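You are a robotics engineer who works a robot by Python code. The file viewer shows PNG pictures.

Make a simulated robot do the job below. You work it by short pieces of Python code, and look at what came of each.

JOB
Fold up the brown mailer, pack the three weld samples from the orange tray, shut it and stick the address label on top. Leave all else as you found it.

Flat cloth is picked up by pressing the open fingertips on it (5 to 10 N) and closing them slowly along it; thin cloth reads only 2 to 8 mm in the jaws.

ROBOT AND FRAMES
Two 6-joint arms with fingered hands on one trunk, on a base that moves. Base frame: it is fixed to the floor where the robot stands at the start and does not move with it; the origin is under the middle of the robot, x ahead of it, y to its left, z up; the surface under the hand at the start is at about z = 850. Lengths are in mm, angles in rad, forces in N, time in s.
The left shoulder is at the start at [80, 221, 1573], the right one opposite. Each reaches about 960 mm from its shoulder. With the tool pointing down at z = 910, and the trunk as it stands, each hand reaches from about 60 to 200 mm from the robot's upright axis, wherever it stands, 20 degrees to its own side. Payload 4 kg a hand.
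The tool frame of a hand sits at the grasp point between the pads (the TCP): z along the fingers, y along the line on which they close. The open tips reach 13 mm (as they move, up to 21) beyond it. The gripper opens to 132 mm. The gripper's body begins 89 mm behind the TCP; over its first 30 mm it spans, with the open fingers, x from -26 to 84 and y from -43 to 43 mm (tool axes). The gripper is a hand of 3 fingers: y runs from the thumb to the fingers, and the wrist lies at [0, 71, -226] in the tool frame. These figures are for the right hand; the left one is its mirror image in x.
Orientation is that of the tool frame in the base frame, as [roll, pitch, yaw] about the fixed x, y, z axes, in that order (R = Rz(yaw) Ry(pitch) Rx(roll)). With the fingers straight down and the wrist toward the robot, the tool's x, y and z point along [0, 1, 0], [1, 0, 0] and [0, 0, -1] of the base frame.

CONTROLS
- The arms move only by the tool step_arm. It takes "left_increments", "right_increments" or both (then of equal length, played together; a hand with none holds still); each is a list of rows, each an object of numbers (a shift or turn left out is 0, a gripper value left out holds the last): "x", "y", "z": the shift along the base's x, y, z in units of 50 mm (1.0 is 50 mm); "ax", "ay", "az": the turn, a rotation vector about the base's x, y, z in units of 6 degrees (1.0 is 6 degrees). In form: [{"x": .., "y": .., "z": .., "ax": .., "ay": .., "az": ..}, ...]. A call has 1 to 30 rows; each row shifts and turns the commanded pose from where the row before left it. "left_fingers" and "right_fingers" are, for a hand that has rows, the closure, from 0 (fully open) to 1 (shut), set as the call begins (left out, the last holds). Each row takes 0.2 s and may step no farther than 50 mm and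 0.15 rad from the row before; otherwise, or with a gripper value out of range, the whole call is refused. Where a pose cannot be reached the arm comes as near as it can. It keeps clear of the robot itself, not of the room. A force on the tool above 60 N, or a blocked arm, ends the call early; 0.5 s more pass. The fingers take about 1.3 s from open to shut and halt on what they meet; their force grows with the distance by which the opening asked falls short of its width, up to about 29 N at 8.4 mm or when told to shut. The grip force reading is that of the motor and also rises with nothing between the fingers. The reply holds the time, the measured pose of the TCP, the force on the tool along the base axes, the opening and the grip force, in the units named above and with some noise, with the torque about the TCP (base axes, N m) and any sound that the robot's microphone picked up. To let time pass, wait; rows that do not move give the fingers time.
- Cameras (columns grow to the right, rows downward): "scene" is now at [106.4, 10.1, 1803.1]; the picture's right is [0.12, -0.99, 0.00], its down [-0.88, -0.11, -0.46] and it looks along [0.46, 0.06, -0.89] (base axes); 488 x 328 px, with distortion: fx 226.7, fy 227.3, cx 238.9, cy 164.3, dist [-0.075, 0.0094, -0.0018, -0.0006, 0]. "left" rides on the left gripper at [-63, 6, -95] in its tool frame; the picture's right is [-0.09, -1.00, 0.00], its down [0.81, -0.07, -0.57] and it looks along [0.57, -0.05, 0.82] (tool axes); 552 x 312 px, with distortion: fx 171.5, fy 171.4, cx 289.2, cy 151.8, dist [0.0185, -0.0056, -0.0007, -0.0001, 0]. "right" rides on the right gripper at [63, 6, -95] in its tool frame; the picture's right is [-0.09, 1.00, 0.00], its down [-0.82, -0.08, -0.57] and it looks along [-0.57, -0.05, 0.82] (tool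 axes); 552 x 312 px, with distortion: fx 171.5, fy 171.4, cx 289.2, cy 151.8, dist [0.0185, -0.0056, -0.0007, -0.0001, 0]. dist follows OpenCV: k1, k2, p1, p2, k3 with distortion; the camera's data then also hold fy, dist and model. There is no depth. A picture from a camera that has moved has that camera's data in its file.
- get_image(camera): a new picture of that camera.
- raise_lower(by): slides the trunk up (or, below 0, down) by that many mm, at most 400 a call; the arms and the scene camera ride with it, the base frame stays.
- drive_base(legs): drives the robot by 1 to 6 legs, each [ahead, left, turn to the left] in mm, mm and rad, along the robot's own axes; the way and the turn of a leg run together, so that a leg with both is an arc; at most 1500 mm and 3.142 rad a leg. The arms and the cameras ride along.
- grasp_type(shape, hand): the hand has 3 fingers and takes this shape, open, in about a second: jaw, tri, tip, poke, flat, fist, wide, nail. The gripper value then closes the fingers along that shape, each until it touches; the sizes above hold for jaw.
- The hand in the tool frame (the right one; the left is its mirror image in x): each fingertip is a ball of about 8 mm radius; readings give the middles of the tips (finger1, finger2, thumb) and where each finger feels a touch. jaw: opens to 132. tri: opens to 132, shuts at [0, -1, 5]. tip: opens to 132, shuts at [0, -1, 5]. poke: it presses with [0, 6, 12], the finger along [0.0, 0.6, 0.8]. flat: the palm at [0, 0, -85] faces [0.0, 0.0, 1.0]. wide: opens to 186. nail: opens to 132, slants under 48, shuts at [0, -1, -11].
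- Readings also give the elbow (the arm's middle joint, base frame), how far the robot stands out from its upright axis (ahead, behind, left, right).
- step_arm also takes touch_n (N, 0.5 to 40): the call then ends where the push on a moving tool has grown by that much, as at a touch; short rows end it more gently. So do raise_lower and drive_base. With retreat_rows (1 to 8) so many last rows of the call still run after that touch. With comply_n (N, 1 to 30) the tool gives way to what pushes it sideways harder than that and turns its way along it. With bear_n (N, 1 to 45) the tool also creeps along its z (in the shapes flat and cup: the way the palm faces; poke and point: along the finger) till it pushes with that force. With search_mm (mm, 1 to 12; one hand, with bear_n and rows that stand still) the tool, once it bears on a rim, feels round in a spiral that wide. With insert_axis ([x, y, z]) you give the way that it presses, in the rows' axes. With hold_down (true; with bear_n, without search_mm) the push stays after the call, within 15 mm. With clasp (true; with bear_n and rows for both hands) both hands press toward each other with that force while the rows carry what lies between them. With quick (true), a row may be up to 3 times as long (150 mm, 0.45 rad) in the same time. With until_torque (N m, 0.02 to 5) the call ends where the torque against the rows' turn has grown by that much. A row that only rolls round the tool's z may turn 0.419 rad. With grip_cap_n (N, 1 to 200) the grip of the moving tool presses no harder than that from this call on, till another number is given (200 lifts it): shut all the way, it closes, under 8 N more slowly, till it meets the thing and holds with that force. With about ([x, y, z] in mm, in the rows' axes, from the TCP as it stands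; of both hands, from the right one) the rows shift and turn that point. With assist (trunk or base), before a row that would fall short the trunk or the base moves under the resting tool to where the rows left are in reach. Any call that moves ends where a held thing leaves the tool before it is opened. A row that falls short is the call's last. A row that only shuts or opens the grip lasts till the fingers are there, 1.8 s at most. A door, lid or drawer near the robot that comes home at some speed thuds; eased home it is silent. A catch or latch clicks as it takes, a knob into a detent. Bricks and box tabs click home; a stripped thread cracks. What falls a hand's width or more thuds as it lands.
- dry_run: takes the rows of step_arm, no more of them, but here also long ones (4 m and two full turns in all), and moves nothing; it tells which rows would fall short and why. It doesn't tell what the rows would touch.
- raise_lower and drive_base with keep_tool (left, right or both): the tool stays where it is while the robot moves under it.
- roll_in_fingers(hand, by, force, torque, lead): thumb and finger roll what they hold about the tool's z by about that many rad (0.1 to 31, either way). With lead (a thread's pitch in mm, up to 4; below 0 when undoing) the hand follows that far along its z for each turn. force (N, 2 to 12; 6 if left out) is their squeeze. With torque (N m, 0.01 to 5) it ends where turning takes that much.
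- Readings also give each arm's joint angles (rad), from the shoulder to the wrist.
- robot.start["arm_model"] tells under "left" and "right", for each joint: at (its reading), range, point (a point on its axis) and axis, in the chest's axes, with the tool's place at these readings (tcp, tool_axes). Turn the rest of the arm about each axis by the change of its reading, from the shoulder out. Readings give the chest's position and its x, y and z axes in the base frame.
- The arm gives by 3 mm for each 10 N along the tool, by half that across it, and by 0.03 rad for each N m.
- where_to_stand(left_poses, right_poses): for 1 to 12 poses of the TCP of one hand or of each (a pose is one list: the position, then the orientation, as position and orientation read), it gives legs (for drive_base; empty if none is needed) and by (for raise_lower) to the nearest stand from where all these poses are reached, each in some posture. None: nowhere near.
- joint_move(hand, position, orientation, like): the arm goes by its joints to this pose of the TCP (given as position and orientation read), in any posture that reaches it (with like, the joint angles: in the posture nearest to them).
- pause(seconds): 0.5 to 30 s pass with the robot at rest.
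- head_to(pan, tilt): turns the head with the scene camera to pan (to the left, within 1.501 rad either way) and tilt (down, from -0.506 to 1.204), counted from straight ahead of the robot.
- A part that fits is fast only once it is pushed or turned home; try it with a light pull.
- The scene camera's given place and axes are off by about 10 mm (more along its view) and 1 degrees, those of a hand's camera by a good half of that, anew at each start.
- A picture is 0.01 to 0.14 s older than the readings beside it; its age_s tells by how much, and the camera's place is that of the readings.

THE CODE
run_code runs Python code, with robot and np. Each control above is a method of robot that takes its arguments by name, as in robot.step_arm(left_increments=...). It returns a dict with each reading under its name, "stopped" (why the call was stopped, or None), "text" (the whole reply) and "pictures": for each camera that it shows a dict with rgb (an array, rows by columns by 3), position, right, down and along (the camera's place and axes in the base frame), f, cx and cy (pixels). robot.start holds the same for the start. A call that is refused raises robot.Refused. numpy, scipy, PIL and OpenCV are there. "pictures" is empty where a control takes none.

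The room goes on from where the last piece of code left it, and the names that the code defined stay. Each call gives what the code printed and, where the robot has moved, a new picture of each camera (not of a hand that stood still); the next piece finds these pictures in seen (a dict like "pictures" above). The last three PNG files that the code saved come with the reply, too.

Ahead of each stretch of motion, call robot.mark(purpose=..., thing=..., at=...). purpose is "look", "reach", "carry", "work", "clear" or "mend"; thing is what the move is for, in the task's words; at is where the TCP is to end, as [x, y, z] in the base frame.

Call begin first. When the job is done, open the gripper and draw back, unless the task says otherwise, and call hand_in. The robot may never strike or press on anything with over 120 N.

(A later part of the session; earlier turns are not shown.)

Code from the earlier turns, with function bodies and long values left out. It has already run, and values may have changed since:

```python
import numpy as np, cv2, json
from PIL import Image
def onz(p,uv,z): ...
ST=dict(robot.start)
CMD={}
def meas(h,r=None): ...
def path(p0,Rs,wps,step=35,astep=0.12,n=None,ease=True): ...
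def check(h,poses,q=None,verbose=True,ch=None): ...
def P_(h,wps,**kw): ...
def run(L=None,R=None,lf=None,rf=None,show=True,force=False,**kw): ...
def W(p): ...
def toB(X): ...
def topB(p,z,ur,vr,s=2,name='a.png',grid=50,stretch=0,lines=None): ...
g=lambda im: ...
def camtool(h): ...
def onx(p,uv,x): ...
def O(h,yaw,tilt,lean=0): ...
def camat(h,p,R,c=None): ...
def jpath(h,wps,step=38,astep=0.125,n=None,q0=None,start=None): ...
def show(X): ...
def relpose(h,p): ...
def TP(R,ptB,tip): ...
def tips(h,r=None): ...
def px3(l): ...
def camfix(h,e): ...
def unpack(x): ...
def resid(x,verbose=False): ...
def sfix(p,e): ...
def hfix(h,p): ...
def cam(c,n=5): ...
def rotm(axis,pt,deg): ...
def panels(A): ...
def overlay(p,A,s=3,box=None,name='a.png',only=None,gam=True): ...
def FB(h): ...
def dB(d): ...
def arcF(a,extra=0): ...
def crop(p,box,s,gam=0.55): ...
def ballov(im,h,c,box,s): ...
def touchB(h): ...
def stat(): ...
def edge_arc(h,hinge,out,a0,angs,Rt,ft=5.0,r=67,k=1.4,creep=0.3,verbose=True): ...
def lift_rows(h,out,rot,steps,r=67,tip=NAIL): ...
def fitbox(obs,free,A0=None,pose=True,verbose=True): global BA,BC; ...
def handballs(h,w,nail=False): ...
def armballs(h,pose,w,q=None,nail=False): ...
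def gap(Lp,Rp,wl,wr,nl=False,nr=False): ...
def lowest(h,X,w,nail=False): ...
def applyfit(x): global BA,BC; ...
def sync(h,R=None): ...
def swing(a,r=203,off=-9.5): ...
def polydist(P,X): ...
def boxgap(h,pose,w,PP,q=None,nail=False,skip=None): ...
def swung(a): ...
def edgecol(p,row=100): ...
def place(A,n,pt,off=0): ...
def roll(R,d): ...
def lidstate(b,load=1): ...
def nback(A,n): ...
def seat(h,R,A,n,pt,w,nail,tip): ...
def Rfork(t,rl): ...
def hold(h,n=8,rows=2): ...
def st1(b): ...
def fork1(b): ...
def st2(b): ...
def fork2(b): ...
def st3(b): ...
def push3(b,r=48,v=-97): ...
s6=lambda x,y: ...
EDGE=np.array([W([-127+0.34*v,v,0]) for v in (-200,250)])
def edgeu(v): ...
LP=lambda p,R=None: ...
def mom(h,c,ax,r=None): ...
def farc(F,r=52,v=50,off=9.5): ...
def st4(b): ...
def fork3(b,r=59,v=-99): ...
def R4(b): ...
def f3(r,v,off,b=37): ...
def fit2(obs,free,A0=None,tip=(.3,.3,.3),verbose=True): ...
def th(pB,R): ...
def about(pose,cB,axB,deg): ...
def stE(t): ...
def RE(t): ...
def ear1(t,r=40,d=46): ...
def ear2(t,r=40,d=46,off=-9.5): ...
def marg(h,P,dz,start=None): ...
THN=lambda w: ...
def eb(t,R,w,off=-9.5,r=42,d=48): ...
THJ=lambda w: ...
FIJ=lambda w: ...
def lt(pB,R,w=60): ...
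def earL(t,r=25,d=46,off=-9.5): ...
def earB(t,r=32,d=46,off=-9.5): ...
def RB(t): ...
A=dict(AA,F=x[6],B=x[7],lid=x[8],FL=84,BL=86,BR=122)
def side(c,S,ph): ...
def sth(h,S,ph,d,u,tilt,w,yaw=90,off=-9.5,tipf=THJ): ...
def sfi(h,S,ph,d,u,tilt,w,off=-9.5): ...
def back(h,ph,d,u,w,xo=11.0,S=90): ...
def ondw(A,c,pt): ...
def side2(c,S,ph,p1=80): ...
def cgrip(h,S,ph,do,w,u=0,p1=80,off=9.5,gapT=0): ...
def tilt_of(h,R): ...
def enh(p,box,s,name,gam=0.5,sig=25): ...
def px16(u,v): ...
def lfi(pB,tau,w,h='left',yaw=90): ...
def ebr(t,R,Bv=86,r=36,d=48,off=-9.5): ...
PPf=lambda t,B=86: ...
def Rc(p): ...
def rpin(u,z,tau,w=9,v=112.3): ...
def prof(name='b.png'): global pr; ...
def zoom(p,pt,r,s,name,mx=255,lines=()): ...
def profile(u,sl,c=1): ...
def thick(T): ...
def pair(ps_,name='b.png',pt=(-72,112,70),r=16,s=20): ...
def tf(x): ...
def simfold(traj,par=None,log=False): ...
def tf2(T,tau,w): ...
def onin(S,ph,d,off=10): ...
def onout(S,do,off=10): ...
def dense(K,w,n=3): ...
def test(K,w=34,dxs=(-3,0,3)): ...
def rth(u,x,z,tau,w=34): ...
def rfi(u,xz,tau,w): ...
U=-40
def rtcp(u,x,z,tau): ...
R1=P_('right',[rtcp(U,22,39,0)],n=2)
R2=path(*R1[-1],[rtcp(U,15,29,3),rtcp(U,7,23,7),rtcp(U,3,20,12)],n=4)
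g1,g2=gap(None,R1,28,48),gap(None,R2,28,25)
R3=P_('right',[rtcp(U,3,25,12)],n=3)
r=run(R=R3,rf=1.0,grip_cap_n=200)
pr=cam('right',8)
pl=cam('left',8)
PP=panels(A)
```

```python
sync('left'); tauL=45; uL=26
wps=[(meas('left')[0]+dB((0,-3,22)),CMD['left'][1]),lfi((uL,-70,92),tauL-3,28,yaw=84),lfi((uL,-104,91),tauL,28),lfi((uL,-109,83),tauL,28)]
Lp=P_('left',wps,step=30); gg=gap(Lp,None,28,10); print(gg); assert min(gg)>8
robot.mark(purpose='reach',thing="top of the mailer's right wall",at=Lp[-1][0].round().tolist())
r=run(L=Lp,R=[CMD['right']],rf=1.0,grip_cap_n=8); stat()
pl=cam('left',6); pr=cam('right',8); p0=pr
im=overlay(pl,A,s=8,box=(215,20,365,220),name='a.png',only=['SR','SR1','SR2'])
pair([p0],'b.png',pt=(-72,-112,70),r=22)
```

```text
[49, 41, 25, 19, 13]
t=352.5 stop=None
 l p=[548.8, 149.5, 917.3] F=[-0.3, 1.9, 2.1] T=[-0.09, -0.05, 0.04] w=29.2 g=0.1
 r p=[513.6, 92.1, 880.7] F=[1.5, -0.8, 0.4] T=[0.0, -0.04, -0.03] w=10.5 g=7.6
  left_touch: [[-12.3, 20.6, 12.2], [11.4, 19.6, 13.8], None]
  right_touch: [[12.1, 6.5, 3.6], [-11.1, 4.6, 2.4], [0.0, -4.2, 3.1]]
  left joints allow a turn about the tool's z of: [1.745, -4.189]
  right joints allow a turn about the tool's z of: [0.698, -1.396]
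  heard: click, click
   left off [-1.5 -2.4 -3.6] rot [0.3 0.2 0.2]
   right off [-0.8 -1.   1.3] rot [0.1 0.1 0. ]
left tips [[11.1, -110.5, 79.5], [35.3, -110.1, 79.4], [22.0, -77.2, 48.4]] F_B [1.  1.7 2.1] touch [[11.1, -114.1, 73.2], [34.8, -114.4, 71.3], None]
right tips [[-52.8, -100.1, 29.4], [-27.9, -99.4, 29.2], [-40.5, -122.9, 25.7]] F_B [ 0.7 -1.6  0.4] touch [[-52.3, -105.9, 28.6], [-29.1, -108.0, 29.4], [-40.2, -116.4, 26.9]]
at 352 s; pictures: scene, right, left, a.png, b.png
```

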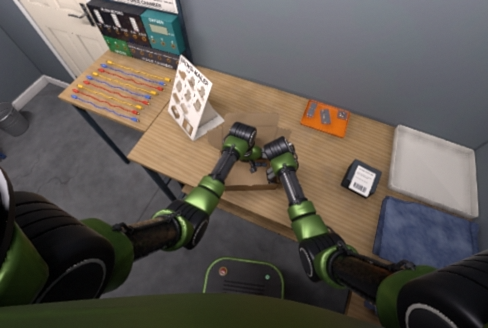

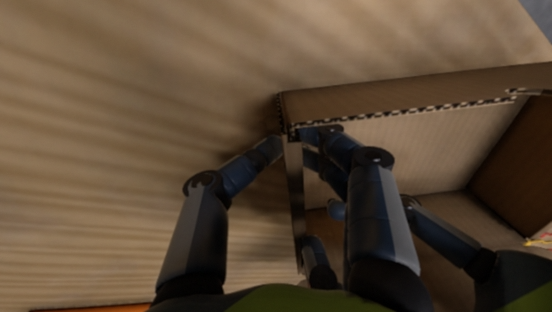

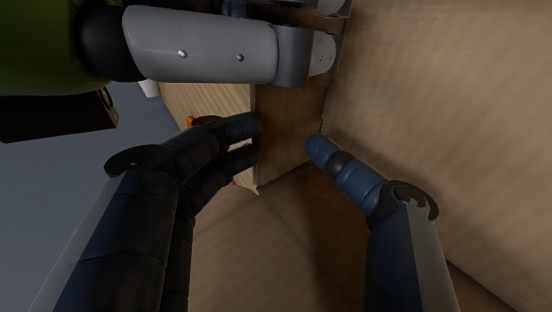

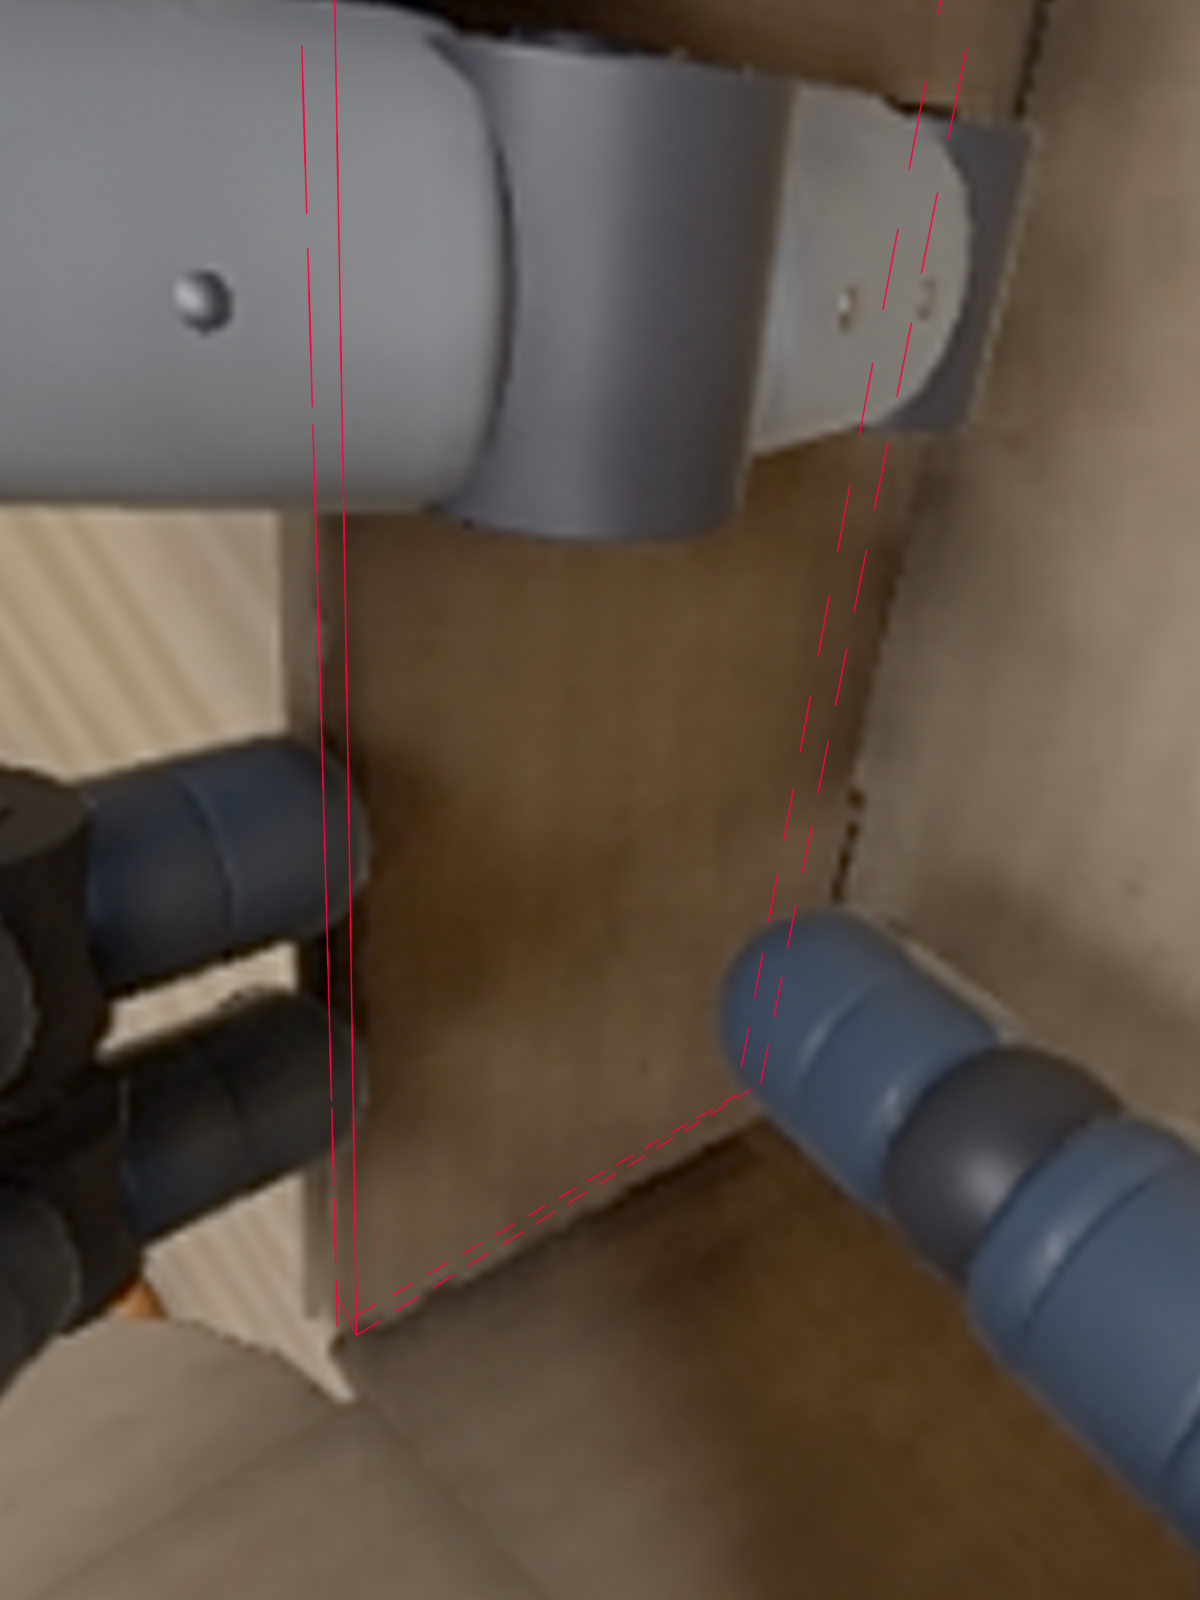

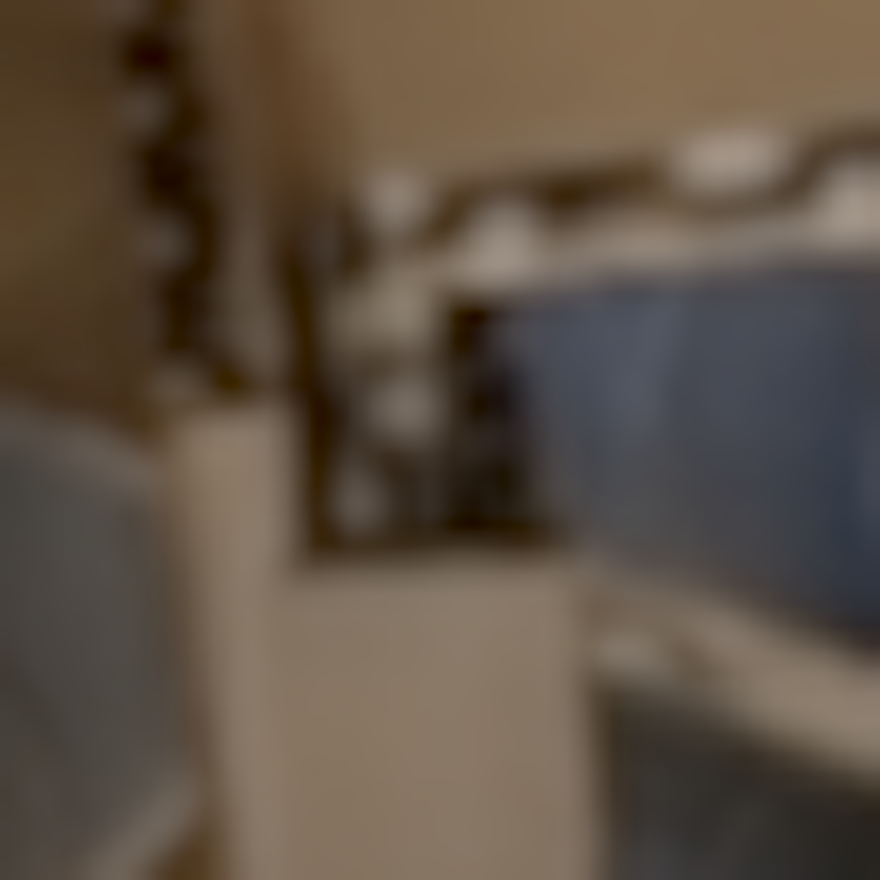

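```python
Lq=P_('left',[lfi((uL,-112.0,84),tauL,28)],n=1); Lq+=path(*Lq[-1],[lfi((uL,-111.0,71),tauL,28)],n=3)
robot.mark(purpose='work',thing="press the right wall's top home",at=Lq[-1][0].round().tolist())
r=run(L=Lq,grip_cap_n=200); stat()
pl=cam('left',8); pr=cam('right',8); p1=pr
enh(pl,(230,0,380,200),7,'a.png')
pair([p0,p1],'b.png',pt=(-72,-112,70),r=22,s=16)
```

```text
t=353.9 stop=None
 l p=[550.9, 147.2, 910.1] F=[-5.0, -4.8, 19.1] T=[-0.43, -0.33, -0.28] w=32.8 g=0.1
 r p=[514.8, 90.9, 881.2] F=[3.9, -1.2, -0.3] T=[0.0, 0.01, -0.07] w=10.0 g=7.8
  left_touch: [[-11.3, 29.3, 13.9], [13.5, 29.2, 14.6], None]
  right_touch: [[12.1, 6.2, 3.6], [-11.1, 5.7, 3.5], [-0.1, -3.7, 3.0]]
  left joints allow a turn about the tool's z of: [1.571, -4.189]
   left off [-0.7 -3.1  1.2] rot [-0.4 -0.6 -0.5]
left tips [[11.5, -118.4, 76.8], [34.8, -119.5, 76.0], [22.4, -80.7, 40.9]] F_B [-6.9 -0.6 19.1] touch [[11.9, -124.2, 71.4], [36.7, -124.8, 71.0], None]
right tips [[-52.7, -101.8, 29.9], [-27.9, -102.1, 29.5], [-40.4, -125.0, 24.7]] F_B [ 2.3 -3.4 -0.3] touch [[-52.2, -107.9, 29.1], [-29.0, -108.3, 29.1], [-40.0, -117.6, 27.6]]
at 355 s; pictures: scene, left, a.png, b.png
```

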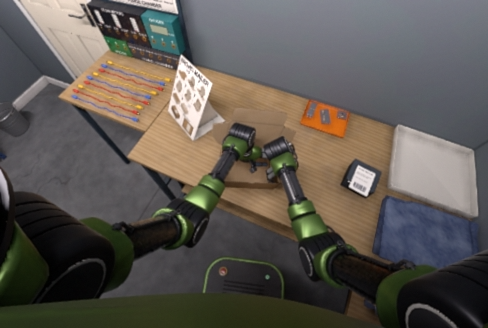

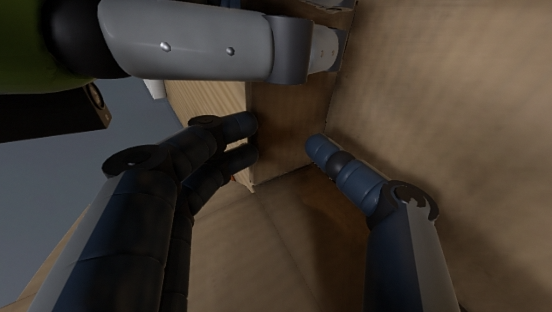

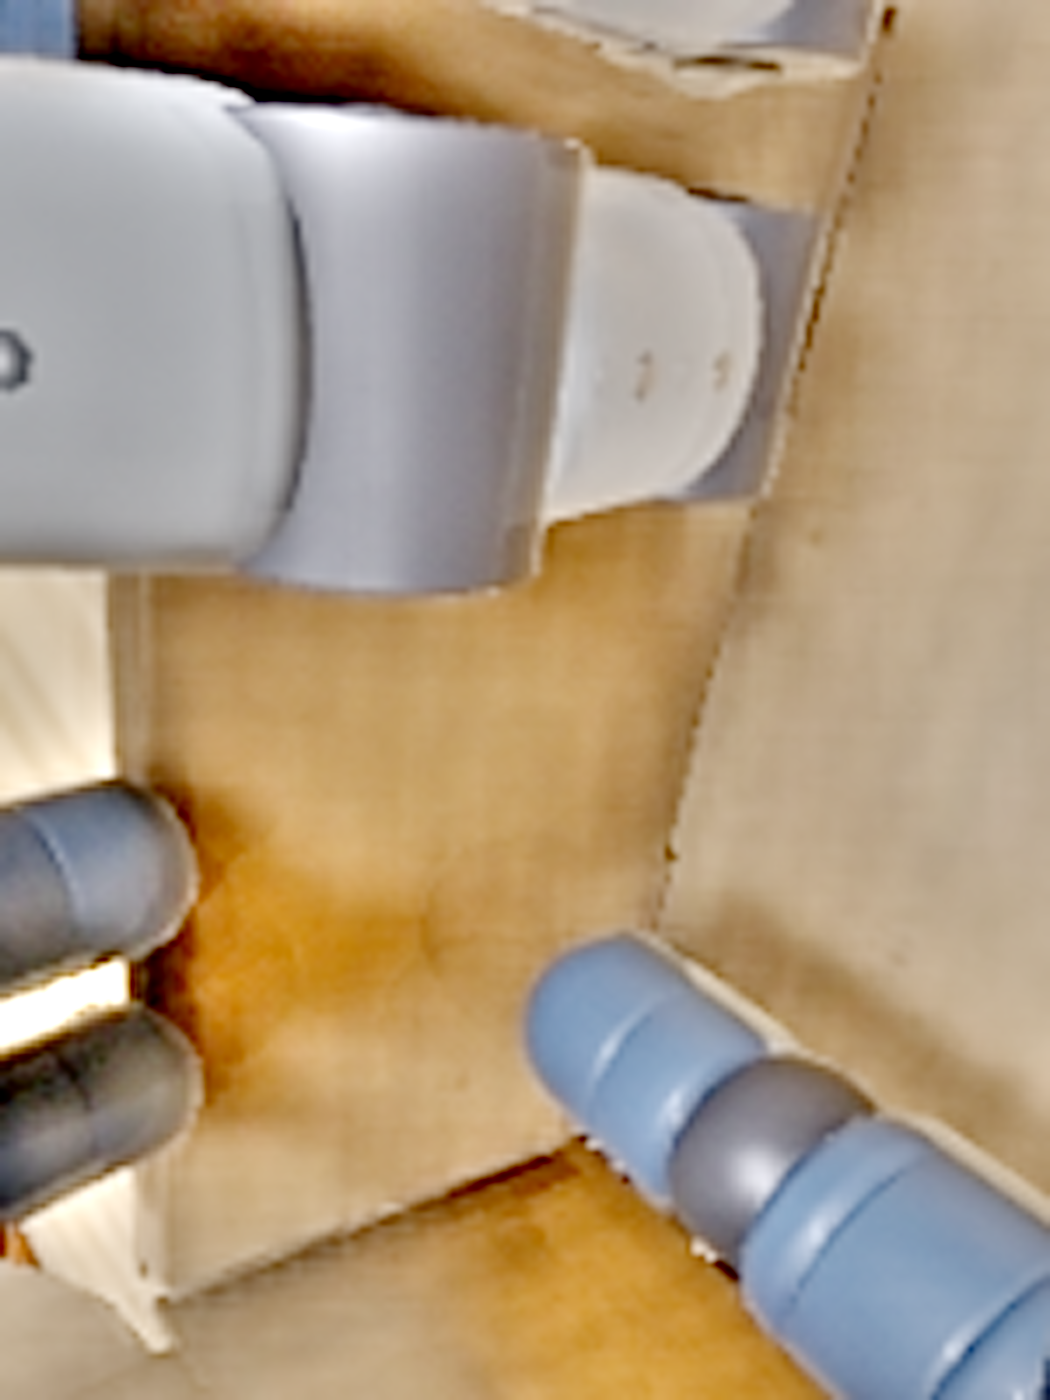

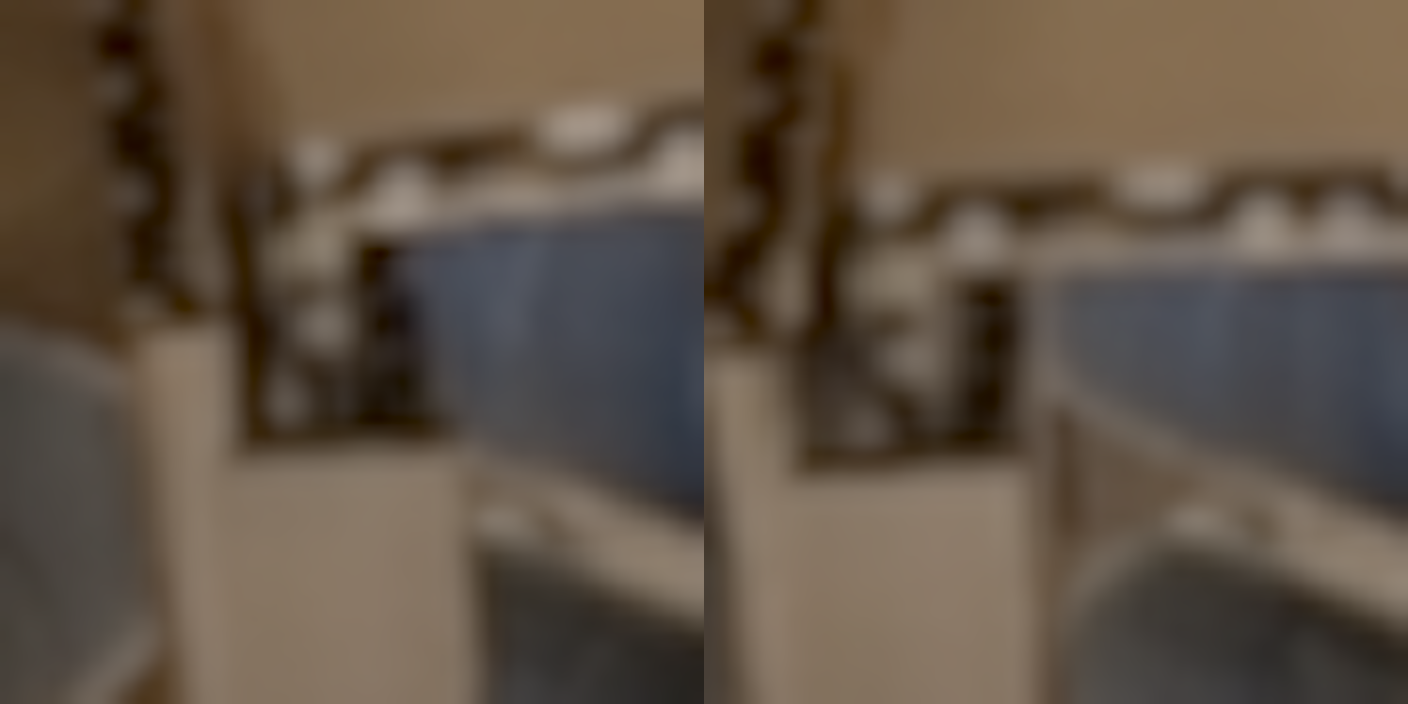

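```python
p,R=CMD['left']
wps=[(p+dB((0,4,14)),R),(p+dB((0,40,60)),R),(p+dB((-20,130,85)),O('left',85,42))]
Lp=P_('left',wps,step=40); gg=gap(Lp,None,28,10); print(gg); assert min(gg)>8
qs,_,_=check('left',Lp); print([min(boxgap('left',x,28,panels(A),q).items(),key=lambda t:t[1]) for x,q in zip(Lp,qs)])
robot.mark(purpose='clear',thing="top of the mailer's right wall",at=Lp[-1][0].round().tolist())
r=run(L=Lp); stat()
ps=cam('scene',6); overlay(ps,A,s=4,name='a.png')
pr=cam('right',6); overlay(pr,A,s=3,name='b.png'); pl=cam('left',6); overlay(pl,A,s=3,name='c.png')
```

```text
[19, 26, 42, 53, 71]
left n 5 min margin 0.17 bad [] q [-0.11, 0.11, 1.74, 0.03, -1.84, -1.16]
[('SR1', 23), ('lid', 41), ('lid', 49), ('lid', 56), ('SL1', 62)]
t=356.5 stop=None
 l p=[450.6, 241.4, 990.9] F=[-0.2, 0.3, 0.0] T=[0.01, -0.03, -0.05] w=27.9 g=0.2
 r p=[513.2, 93.0, 880.0] F=[0.6, 0.2, -0.1] T=[-0.04, -0.04, -0.02] w=9.3 g=7.9
  right_touch: [[11.1, 8.8, 3.2], [-12.7, 8.3, 4.0], [0.3, -1.9, 3.7]]
  left joints allow a turn about the tool's z of: [1.745, -0.349]
   left off [-3.2  3.1 -3. ] rot [0.4 0.3 0.3]
left tips [[-5.1, 21.5, 151.4], [19.0, 24.7, 150.7], [2.8, 56.9, 122.8]] F_B [0.  0.4 0. ] touch None
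right tips [[-52.4, -98.3, 27.3], [-27.7, -97.3, 28.5], [-40.4, -120.1, 25.4]] F_B [ 0.6 -0.2 -0.1] touch [[-51.1, -102.8, 28.8], [-27.3, -103.0, 27.9], [-40.3, -113.1, 26.1]]
at 357 s; pictures: scene, left, a.png, b.png, c.png
```

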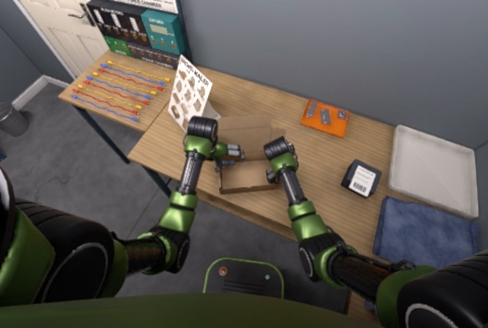

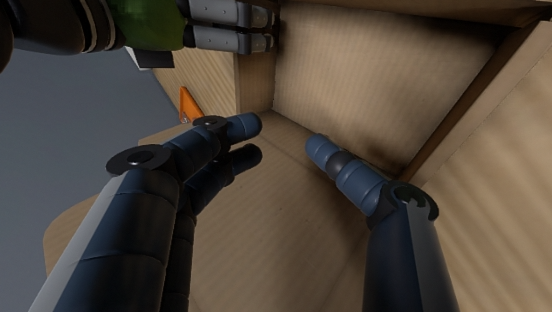

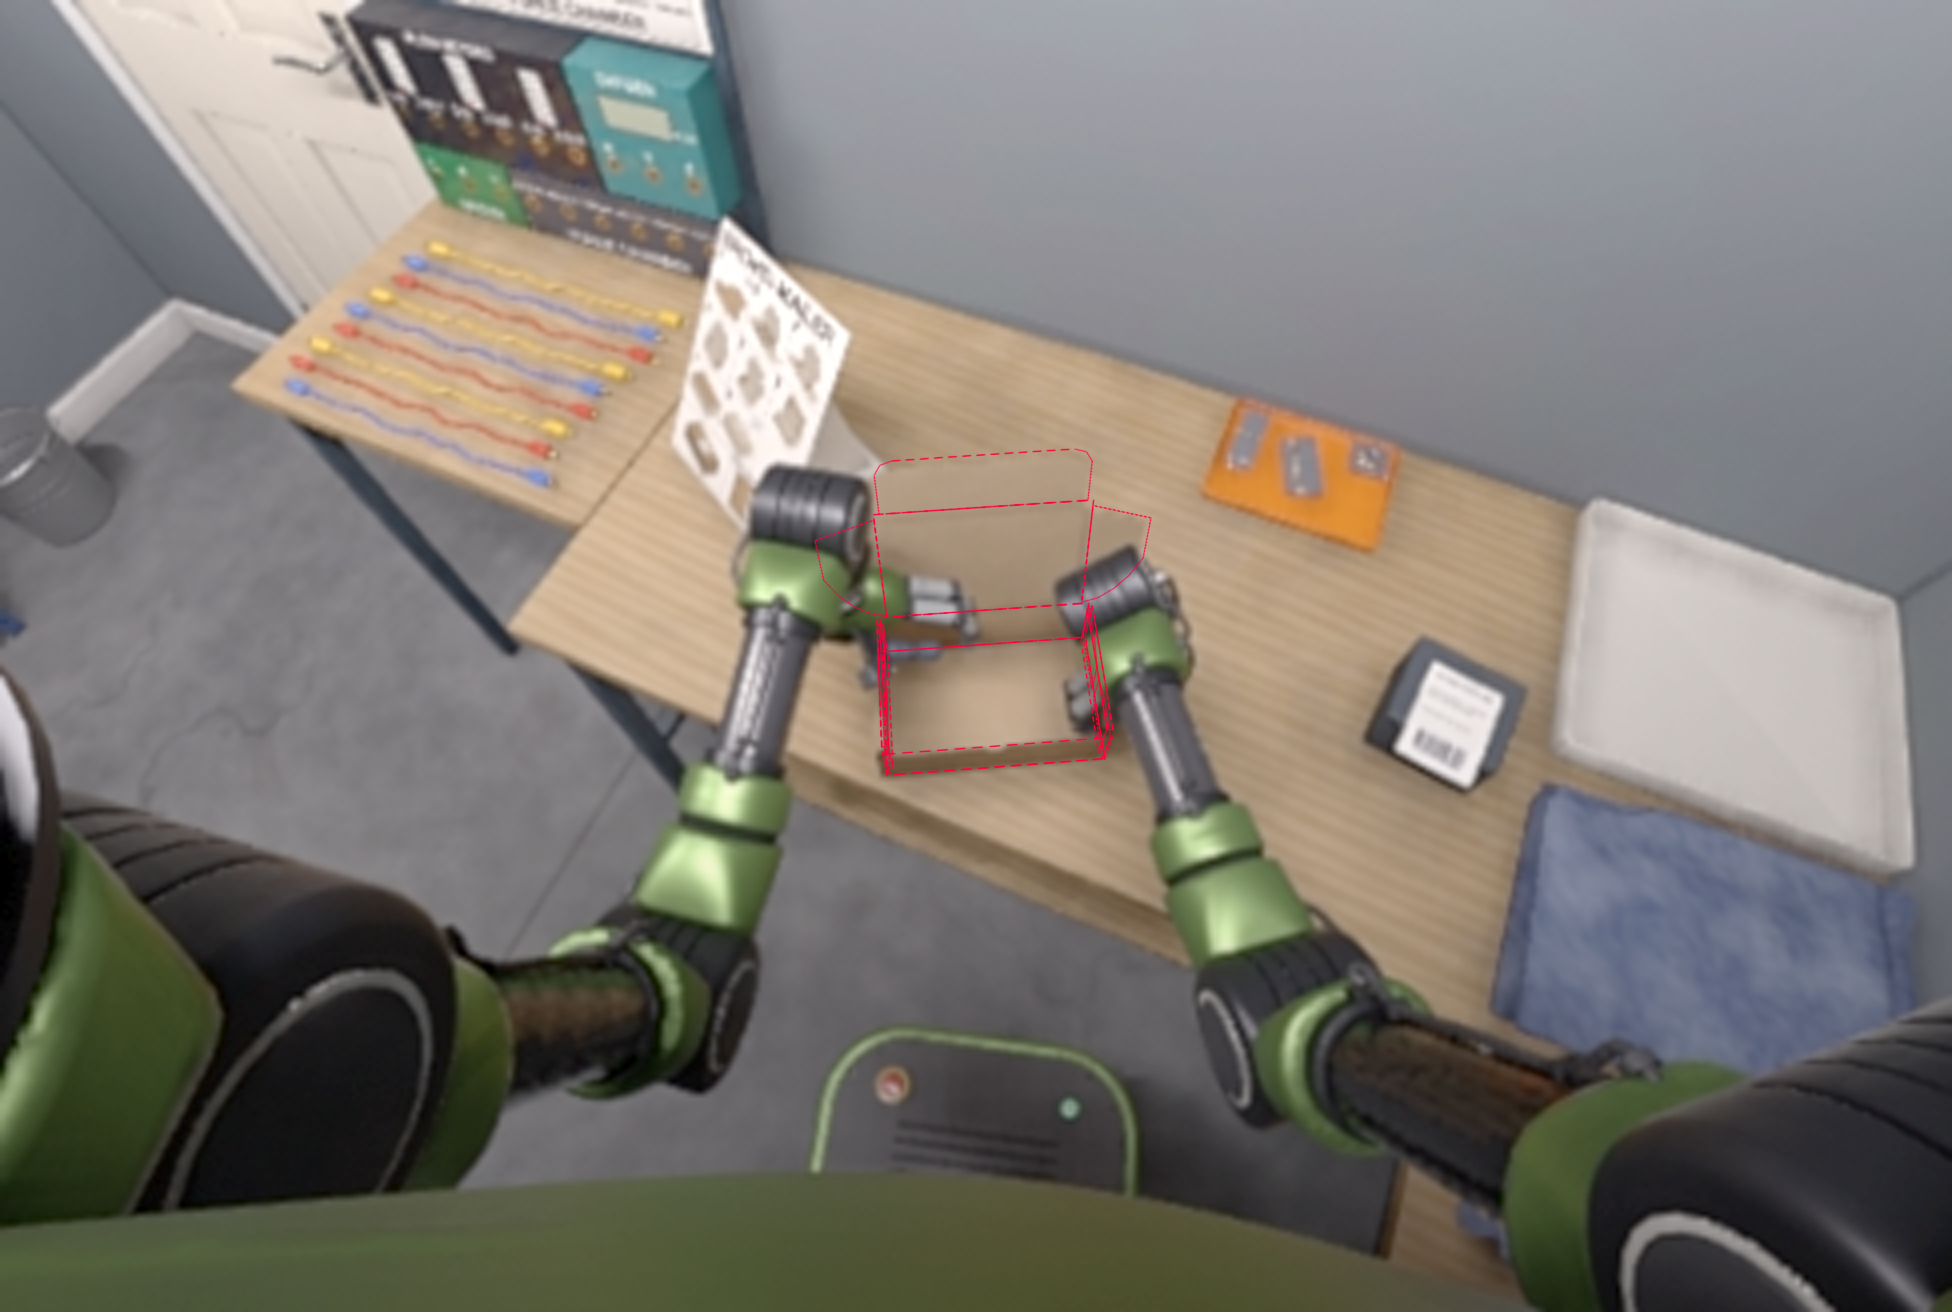

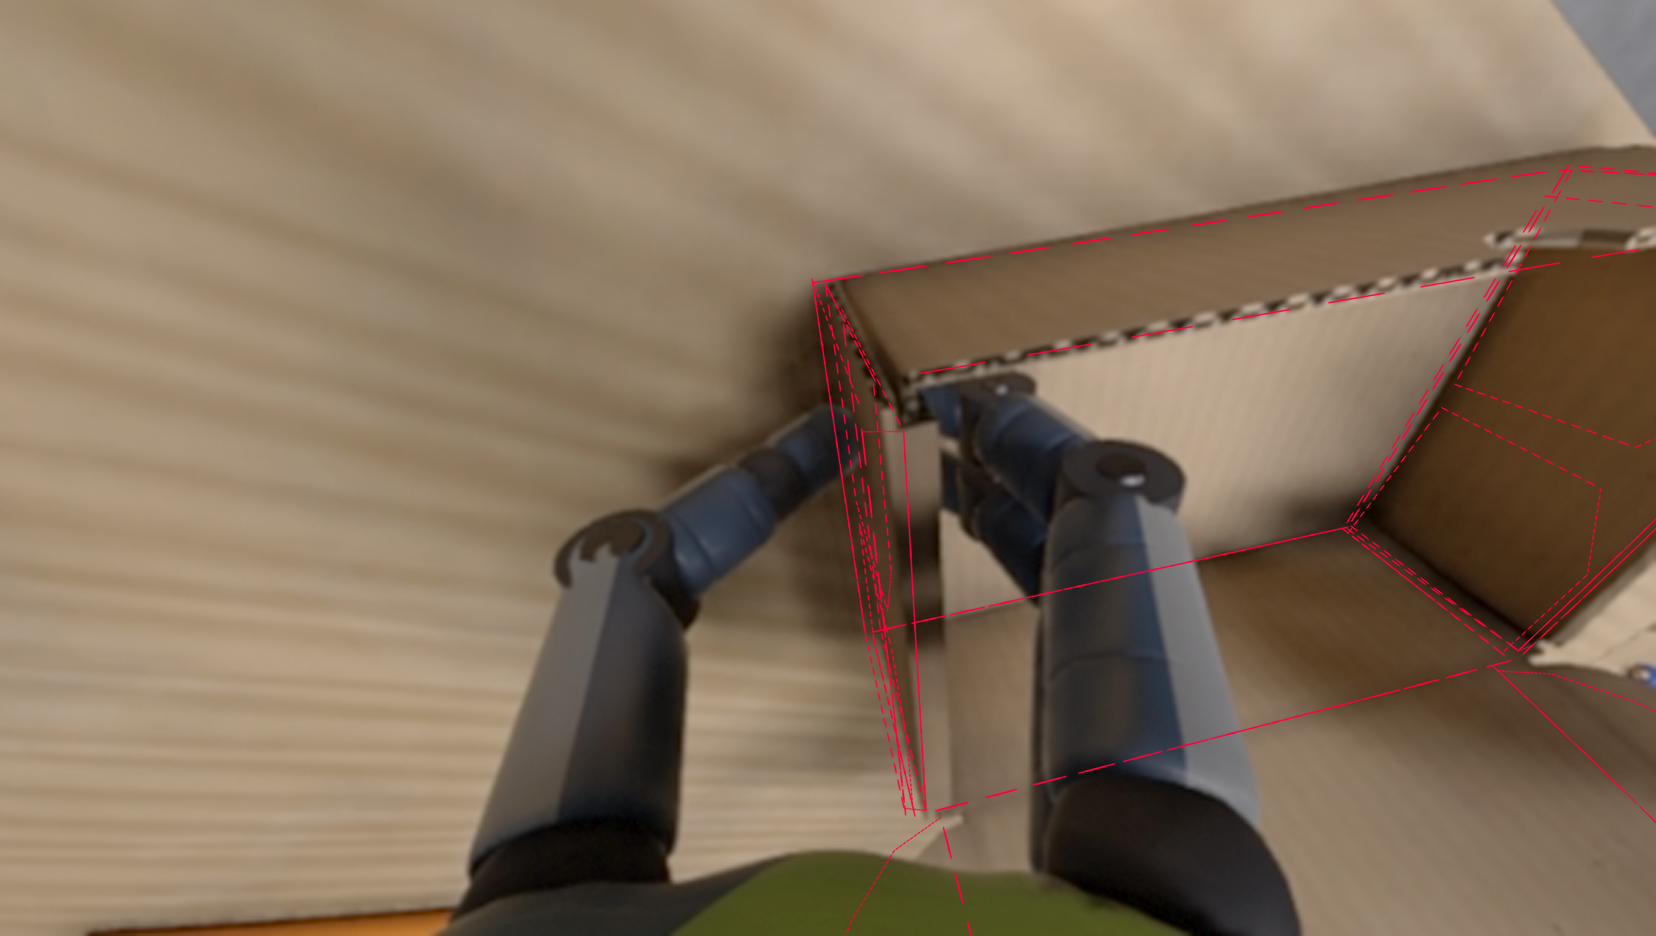

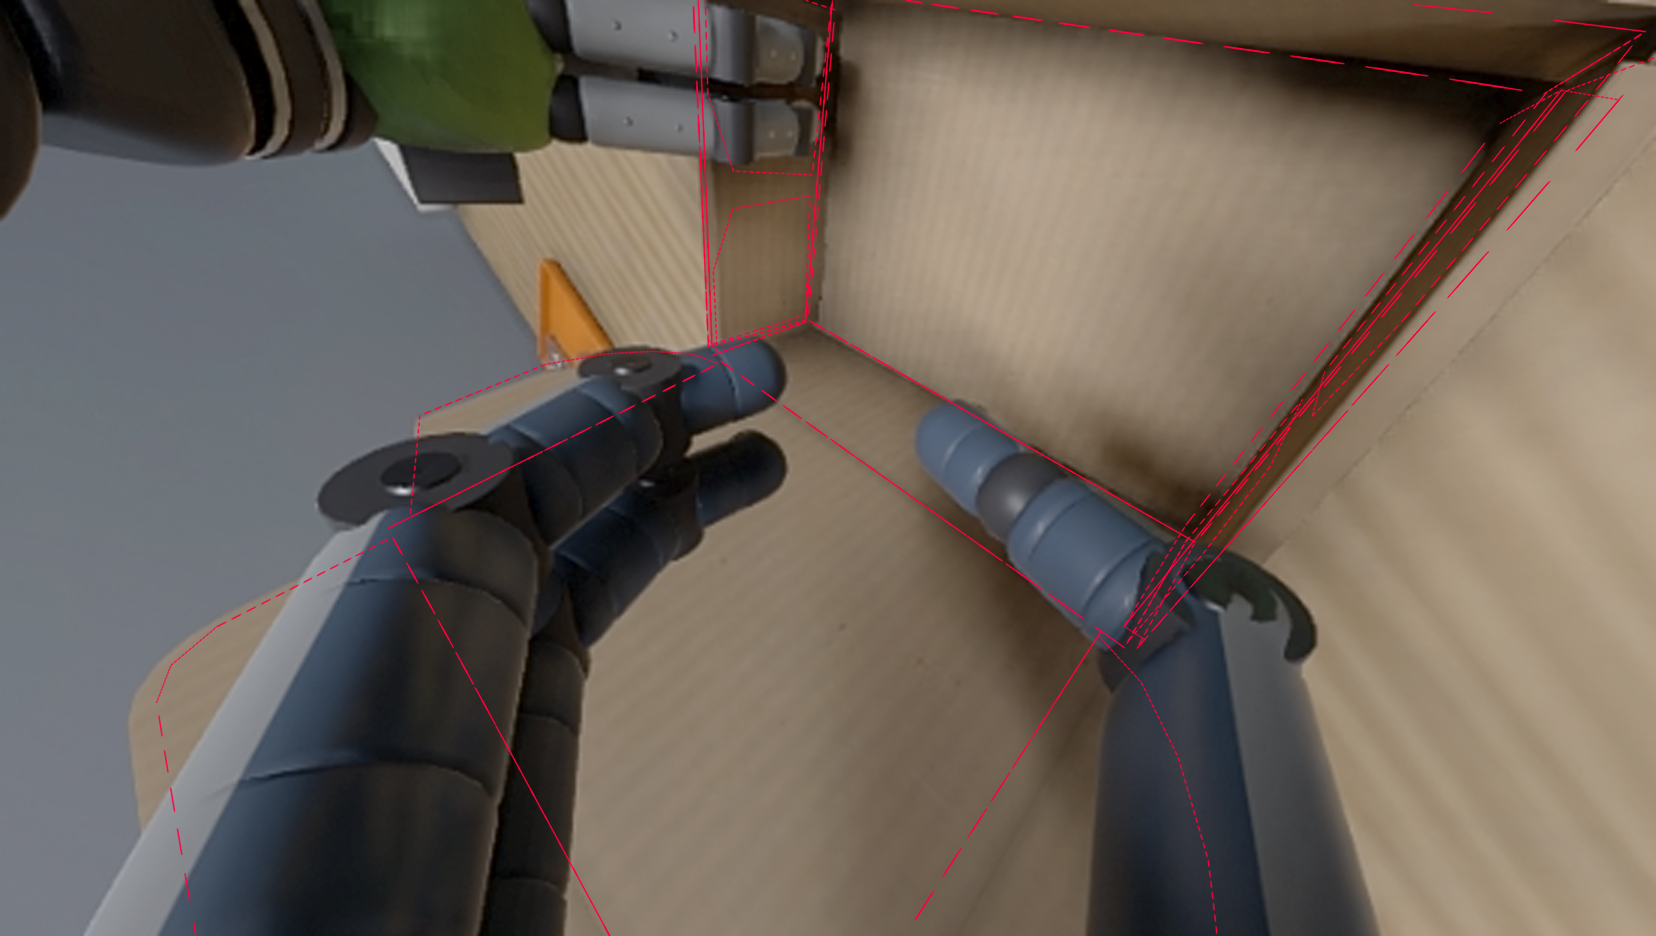

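```python
def s4(uv,z,p=None): return onz(p or ps,np.array(uv,float)/4-0.375,z).ravel()[:2].round(0).tolist()
print('EDGE',EDGE)
print('front edge',[s4(x,850) for x in ((510,630),(790,752),(1175,922),(1500,1050))])
print('back edge',[s4(x,850) for x in ((800,265),(1200,387),(1580,508))])
print('tray',[s4(x,865) for x in ((1237,400),(1203,492),(1372,548),(1400,447))])
print('samples',[s4(x,855) for x in ((1247,440),(1301,466),(1369,460))])
print('dispenser top',[s4(x,927) for x in ((1422,638),(1526,685),(1490,775),(1385,715))],'label',[s4(x,927) for x in ((1433,660),(1503,695),(1468,790),(1394,748))])
print('white tray',[s4(x,880) for x in ((1590,500),(1555,750))],'jeans',[s4(x,870) for x in ((1545,785),(1492,1005))])
print('side table',[s4(x,z) for x,z in (((1400,1165),850),((1385,1255),850),((1400,1165),750),((1385,1255),750))])
for z in (200,250,300,350): print('base top',z,[s4(x,z) for x in ((815,1165),(890,1030),(1080,1050),(1137,1150))])
for z in (200,400,600,700): print('shelf',z,[s4(x,z) for x in ((795,790),(1170,962))],[s4(x,z) for x in ((830,780),(1165,930))])
print('legs',s4((515,650),0),s4((685,785),0))
print(ST['robot x, y, heading'],ST['stands out'],ps['position'])
enh(ps,(180,170,320,260),10,'a.png',sig=60)
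overlay(ps,None,s=16,box=(295,92,357,142),name='b.png')
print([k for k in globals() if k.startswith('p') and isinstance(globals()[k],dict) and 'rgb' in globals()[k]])
Image.fromarray(cv2.resize(g(robot.start['pictures']['scene']['rgb']),None,fx=3,fy=3,interpolation=cv2.INTER_CUBIC)).save('c.png')
```

```text
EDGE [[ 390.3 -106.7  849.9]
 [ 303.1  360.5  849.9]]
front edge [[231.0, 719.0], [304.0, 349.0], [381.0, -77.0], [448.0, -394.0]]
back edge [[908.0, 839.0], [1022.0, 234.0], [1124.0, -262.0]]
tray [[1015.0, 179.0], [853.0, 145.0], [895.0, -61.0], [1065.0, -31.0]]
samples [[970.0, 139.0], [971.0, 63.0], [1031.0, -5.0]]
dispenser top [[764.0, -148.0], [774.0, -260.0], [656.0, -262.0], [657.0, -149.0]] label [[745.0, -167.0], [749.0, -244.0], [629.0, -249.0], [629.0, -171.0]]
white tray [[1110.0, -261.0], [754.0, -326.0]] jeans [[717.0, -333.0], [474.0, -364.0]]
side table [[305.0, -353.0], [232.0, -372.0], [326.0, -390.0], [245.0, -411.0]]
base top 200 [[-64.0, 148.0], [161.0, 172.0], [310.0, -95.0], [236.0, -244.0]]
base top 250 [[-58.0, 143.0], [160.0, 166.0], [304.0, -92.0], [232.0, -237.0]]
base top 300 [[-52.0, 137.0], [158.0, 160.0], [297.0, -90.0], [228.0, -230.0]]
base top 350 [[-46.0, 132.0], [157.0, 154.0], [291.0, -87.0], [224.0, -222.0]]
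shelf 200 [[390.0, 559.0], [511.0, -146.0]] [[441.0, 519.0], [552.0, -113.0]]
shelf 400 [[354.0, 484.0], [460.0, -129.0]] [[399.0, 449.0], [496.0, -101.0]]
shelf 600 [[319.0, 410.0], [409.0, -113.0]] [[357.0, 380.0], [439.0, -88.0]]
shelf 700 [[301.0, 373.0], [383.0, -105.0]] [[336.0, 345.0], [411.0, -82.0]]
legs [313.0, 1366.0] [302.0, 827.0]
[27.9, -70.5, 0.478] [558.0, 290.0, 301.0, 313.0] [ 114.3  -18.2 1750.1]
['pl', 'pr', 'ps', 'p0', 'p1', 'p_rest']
at 357 s; pictures: a.png, b.png, c.png
```

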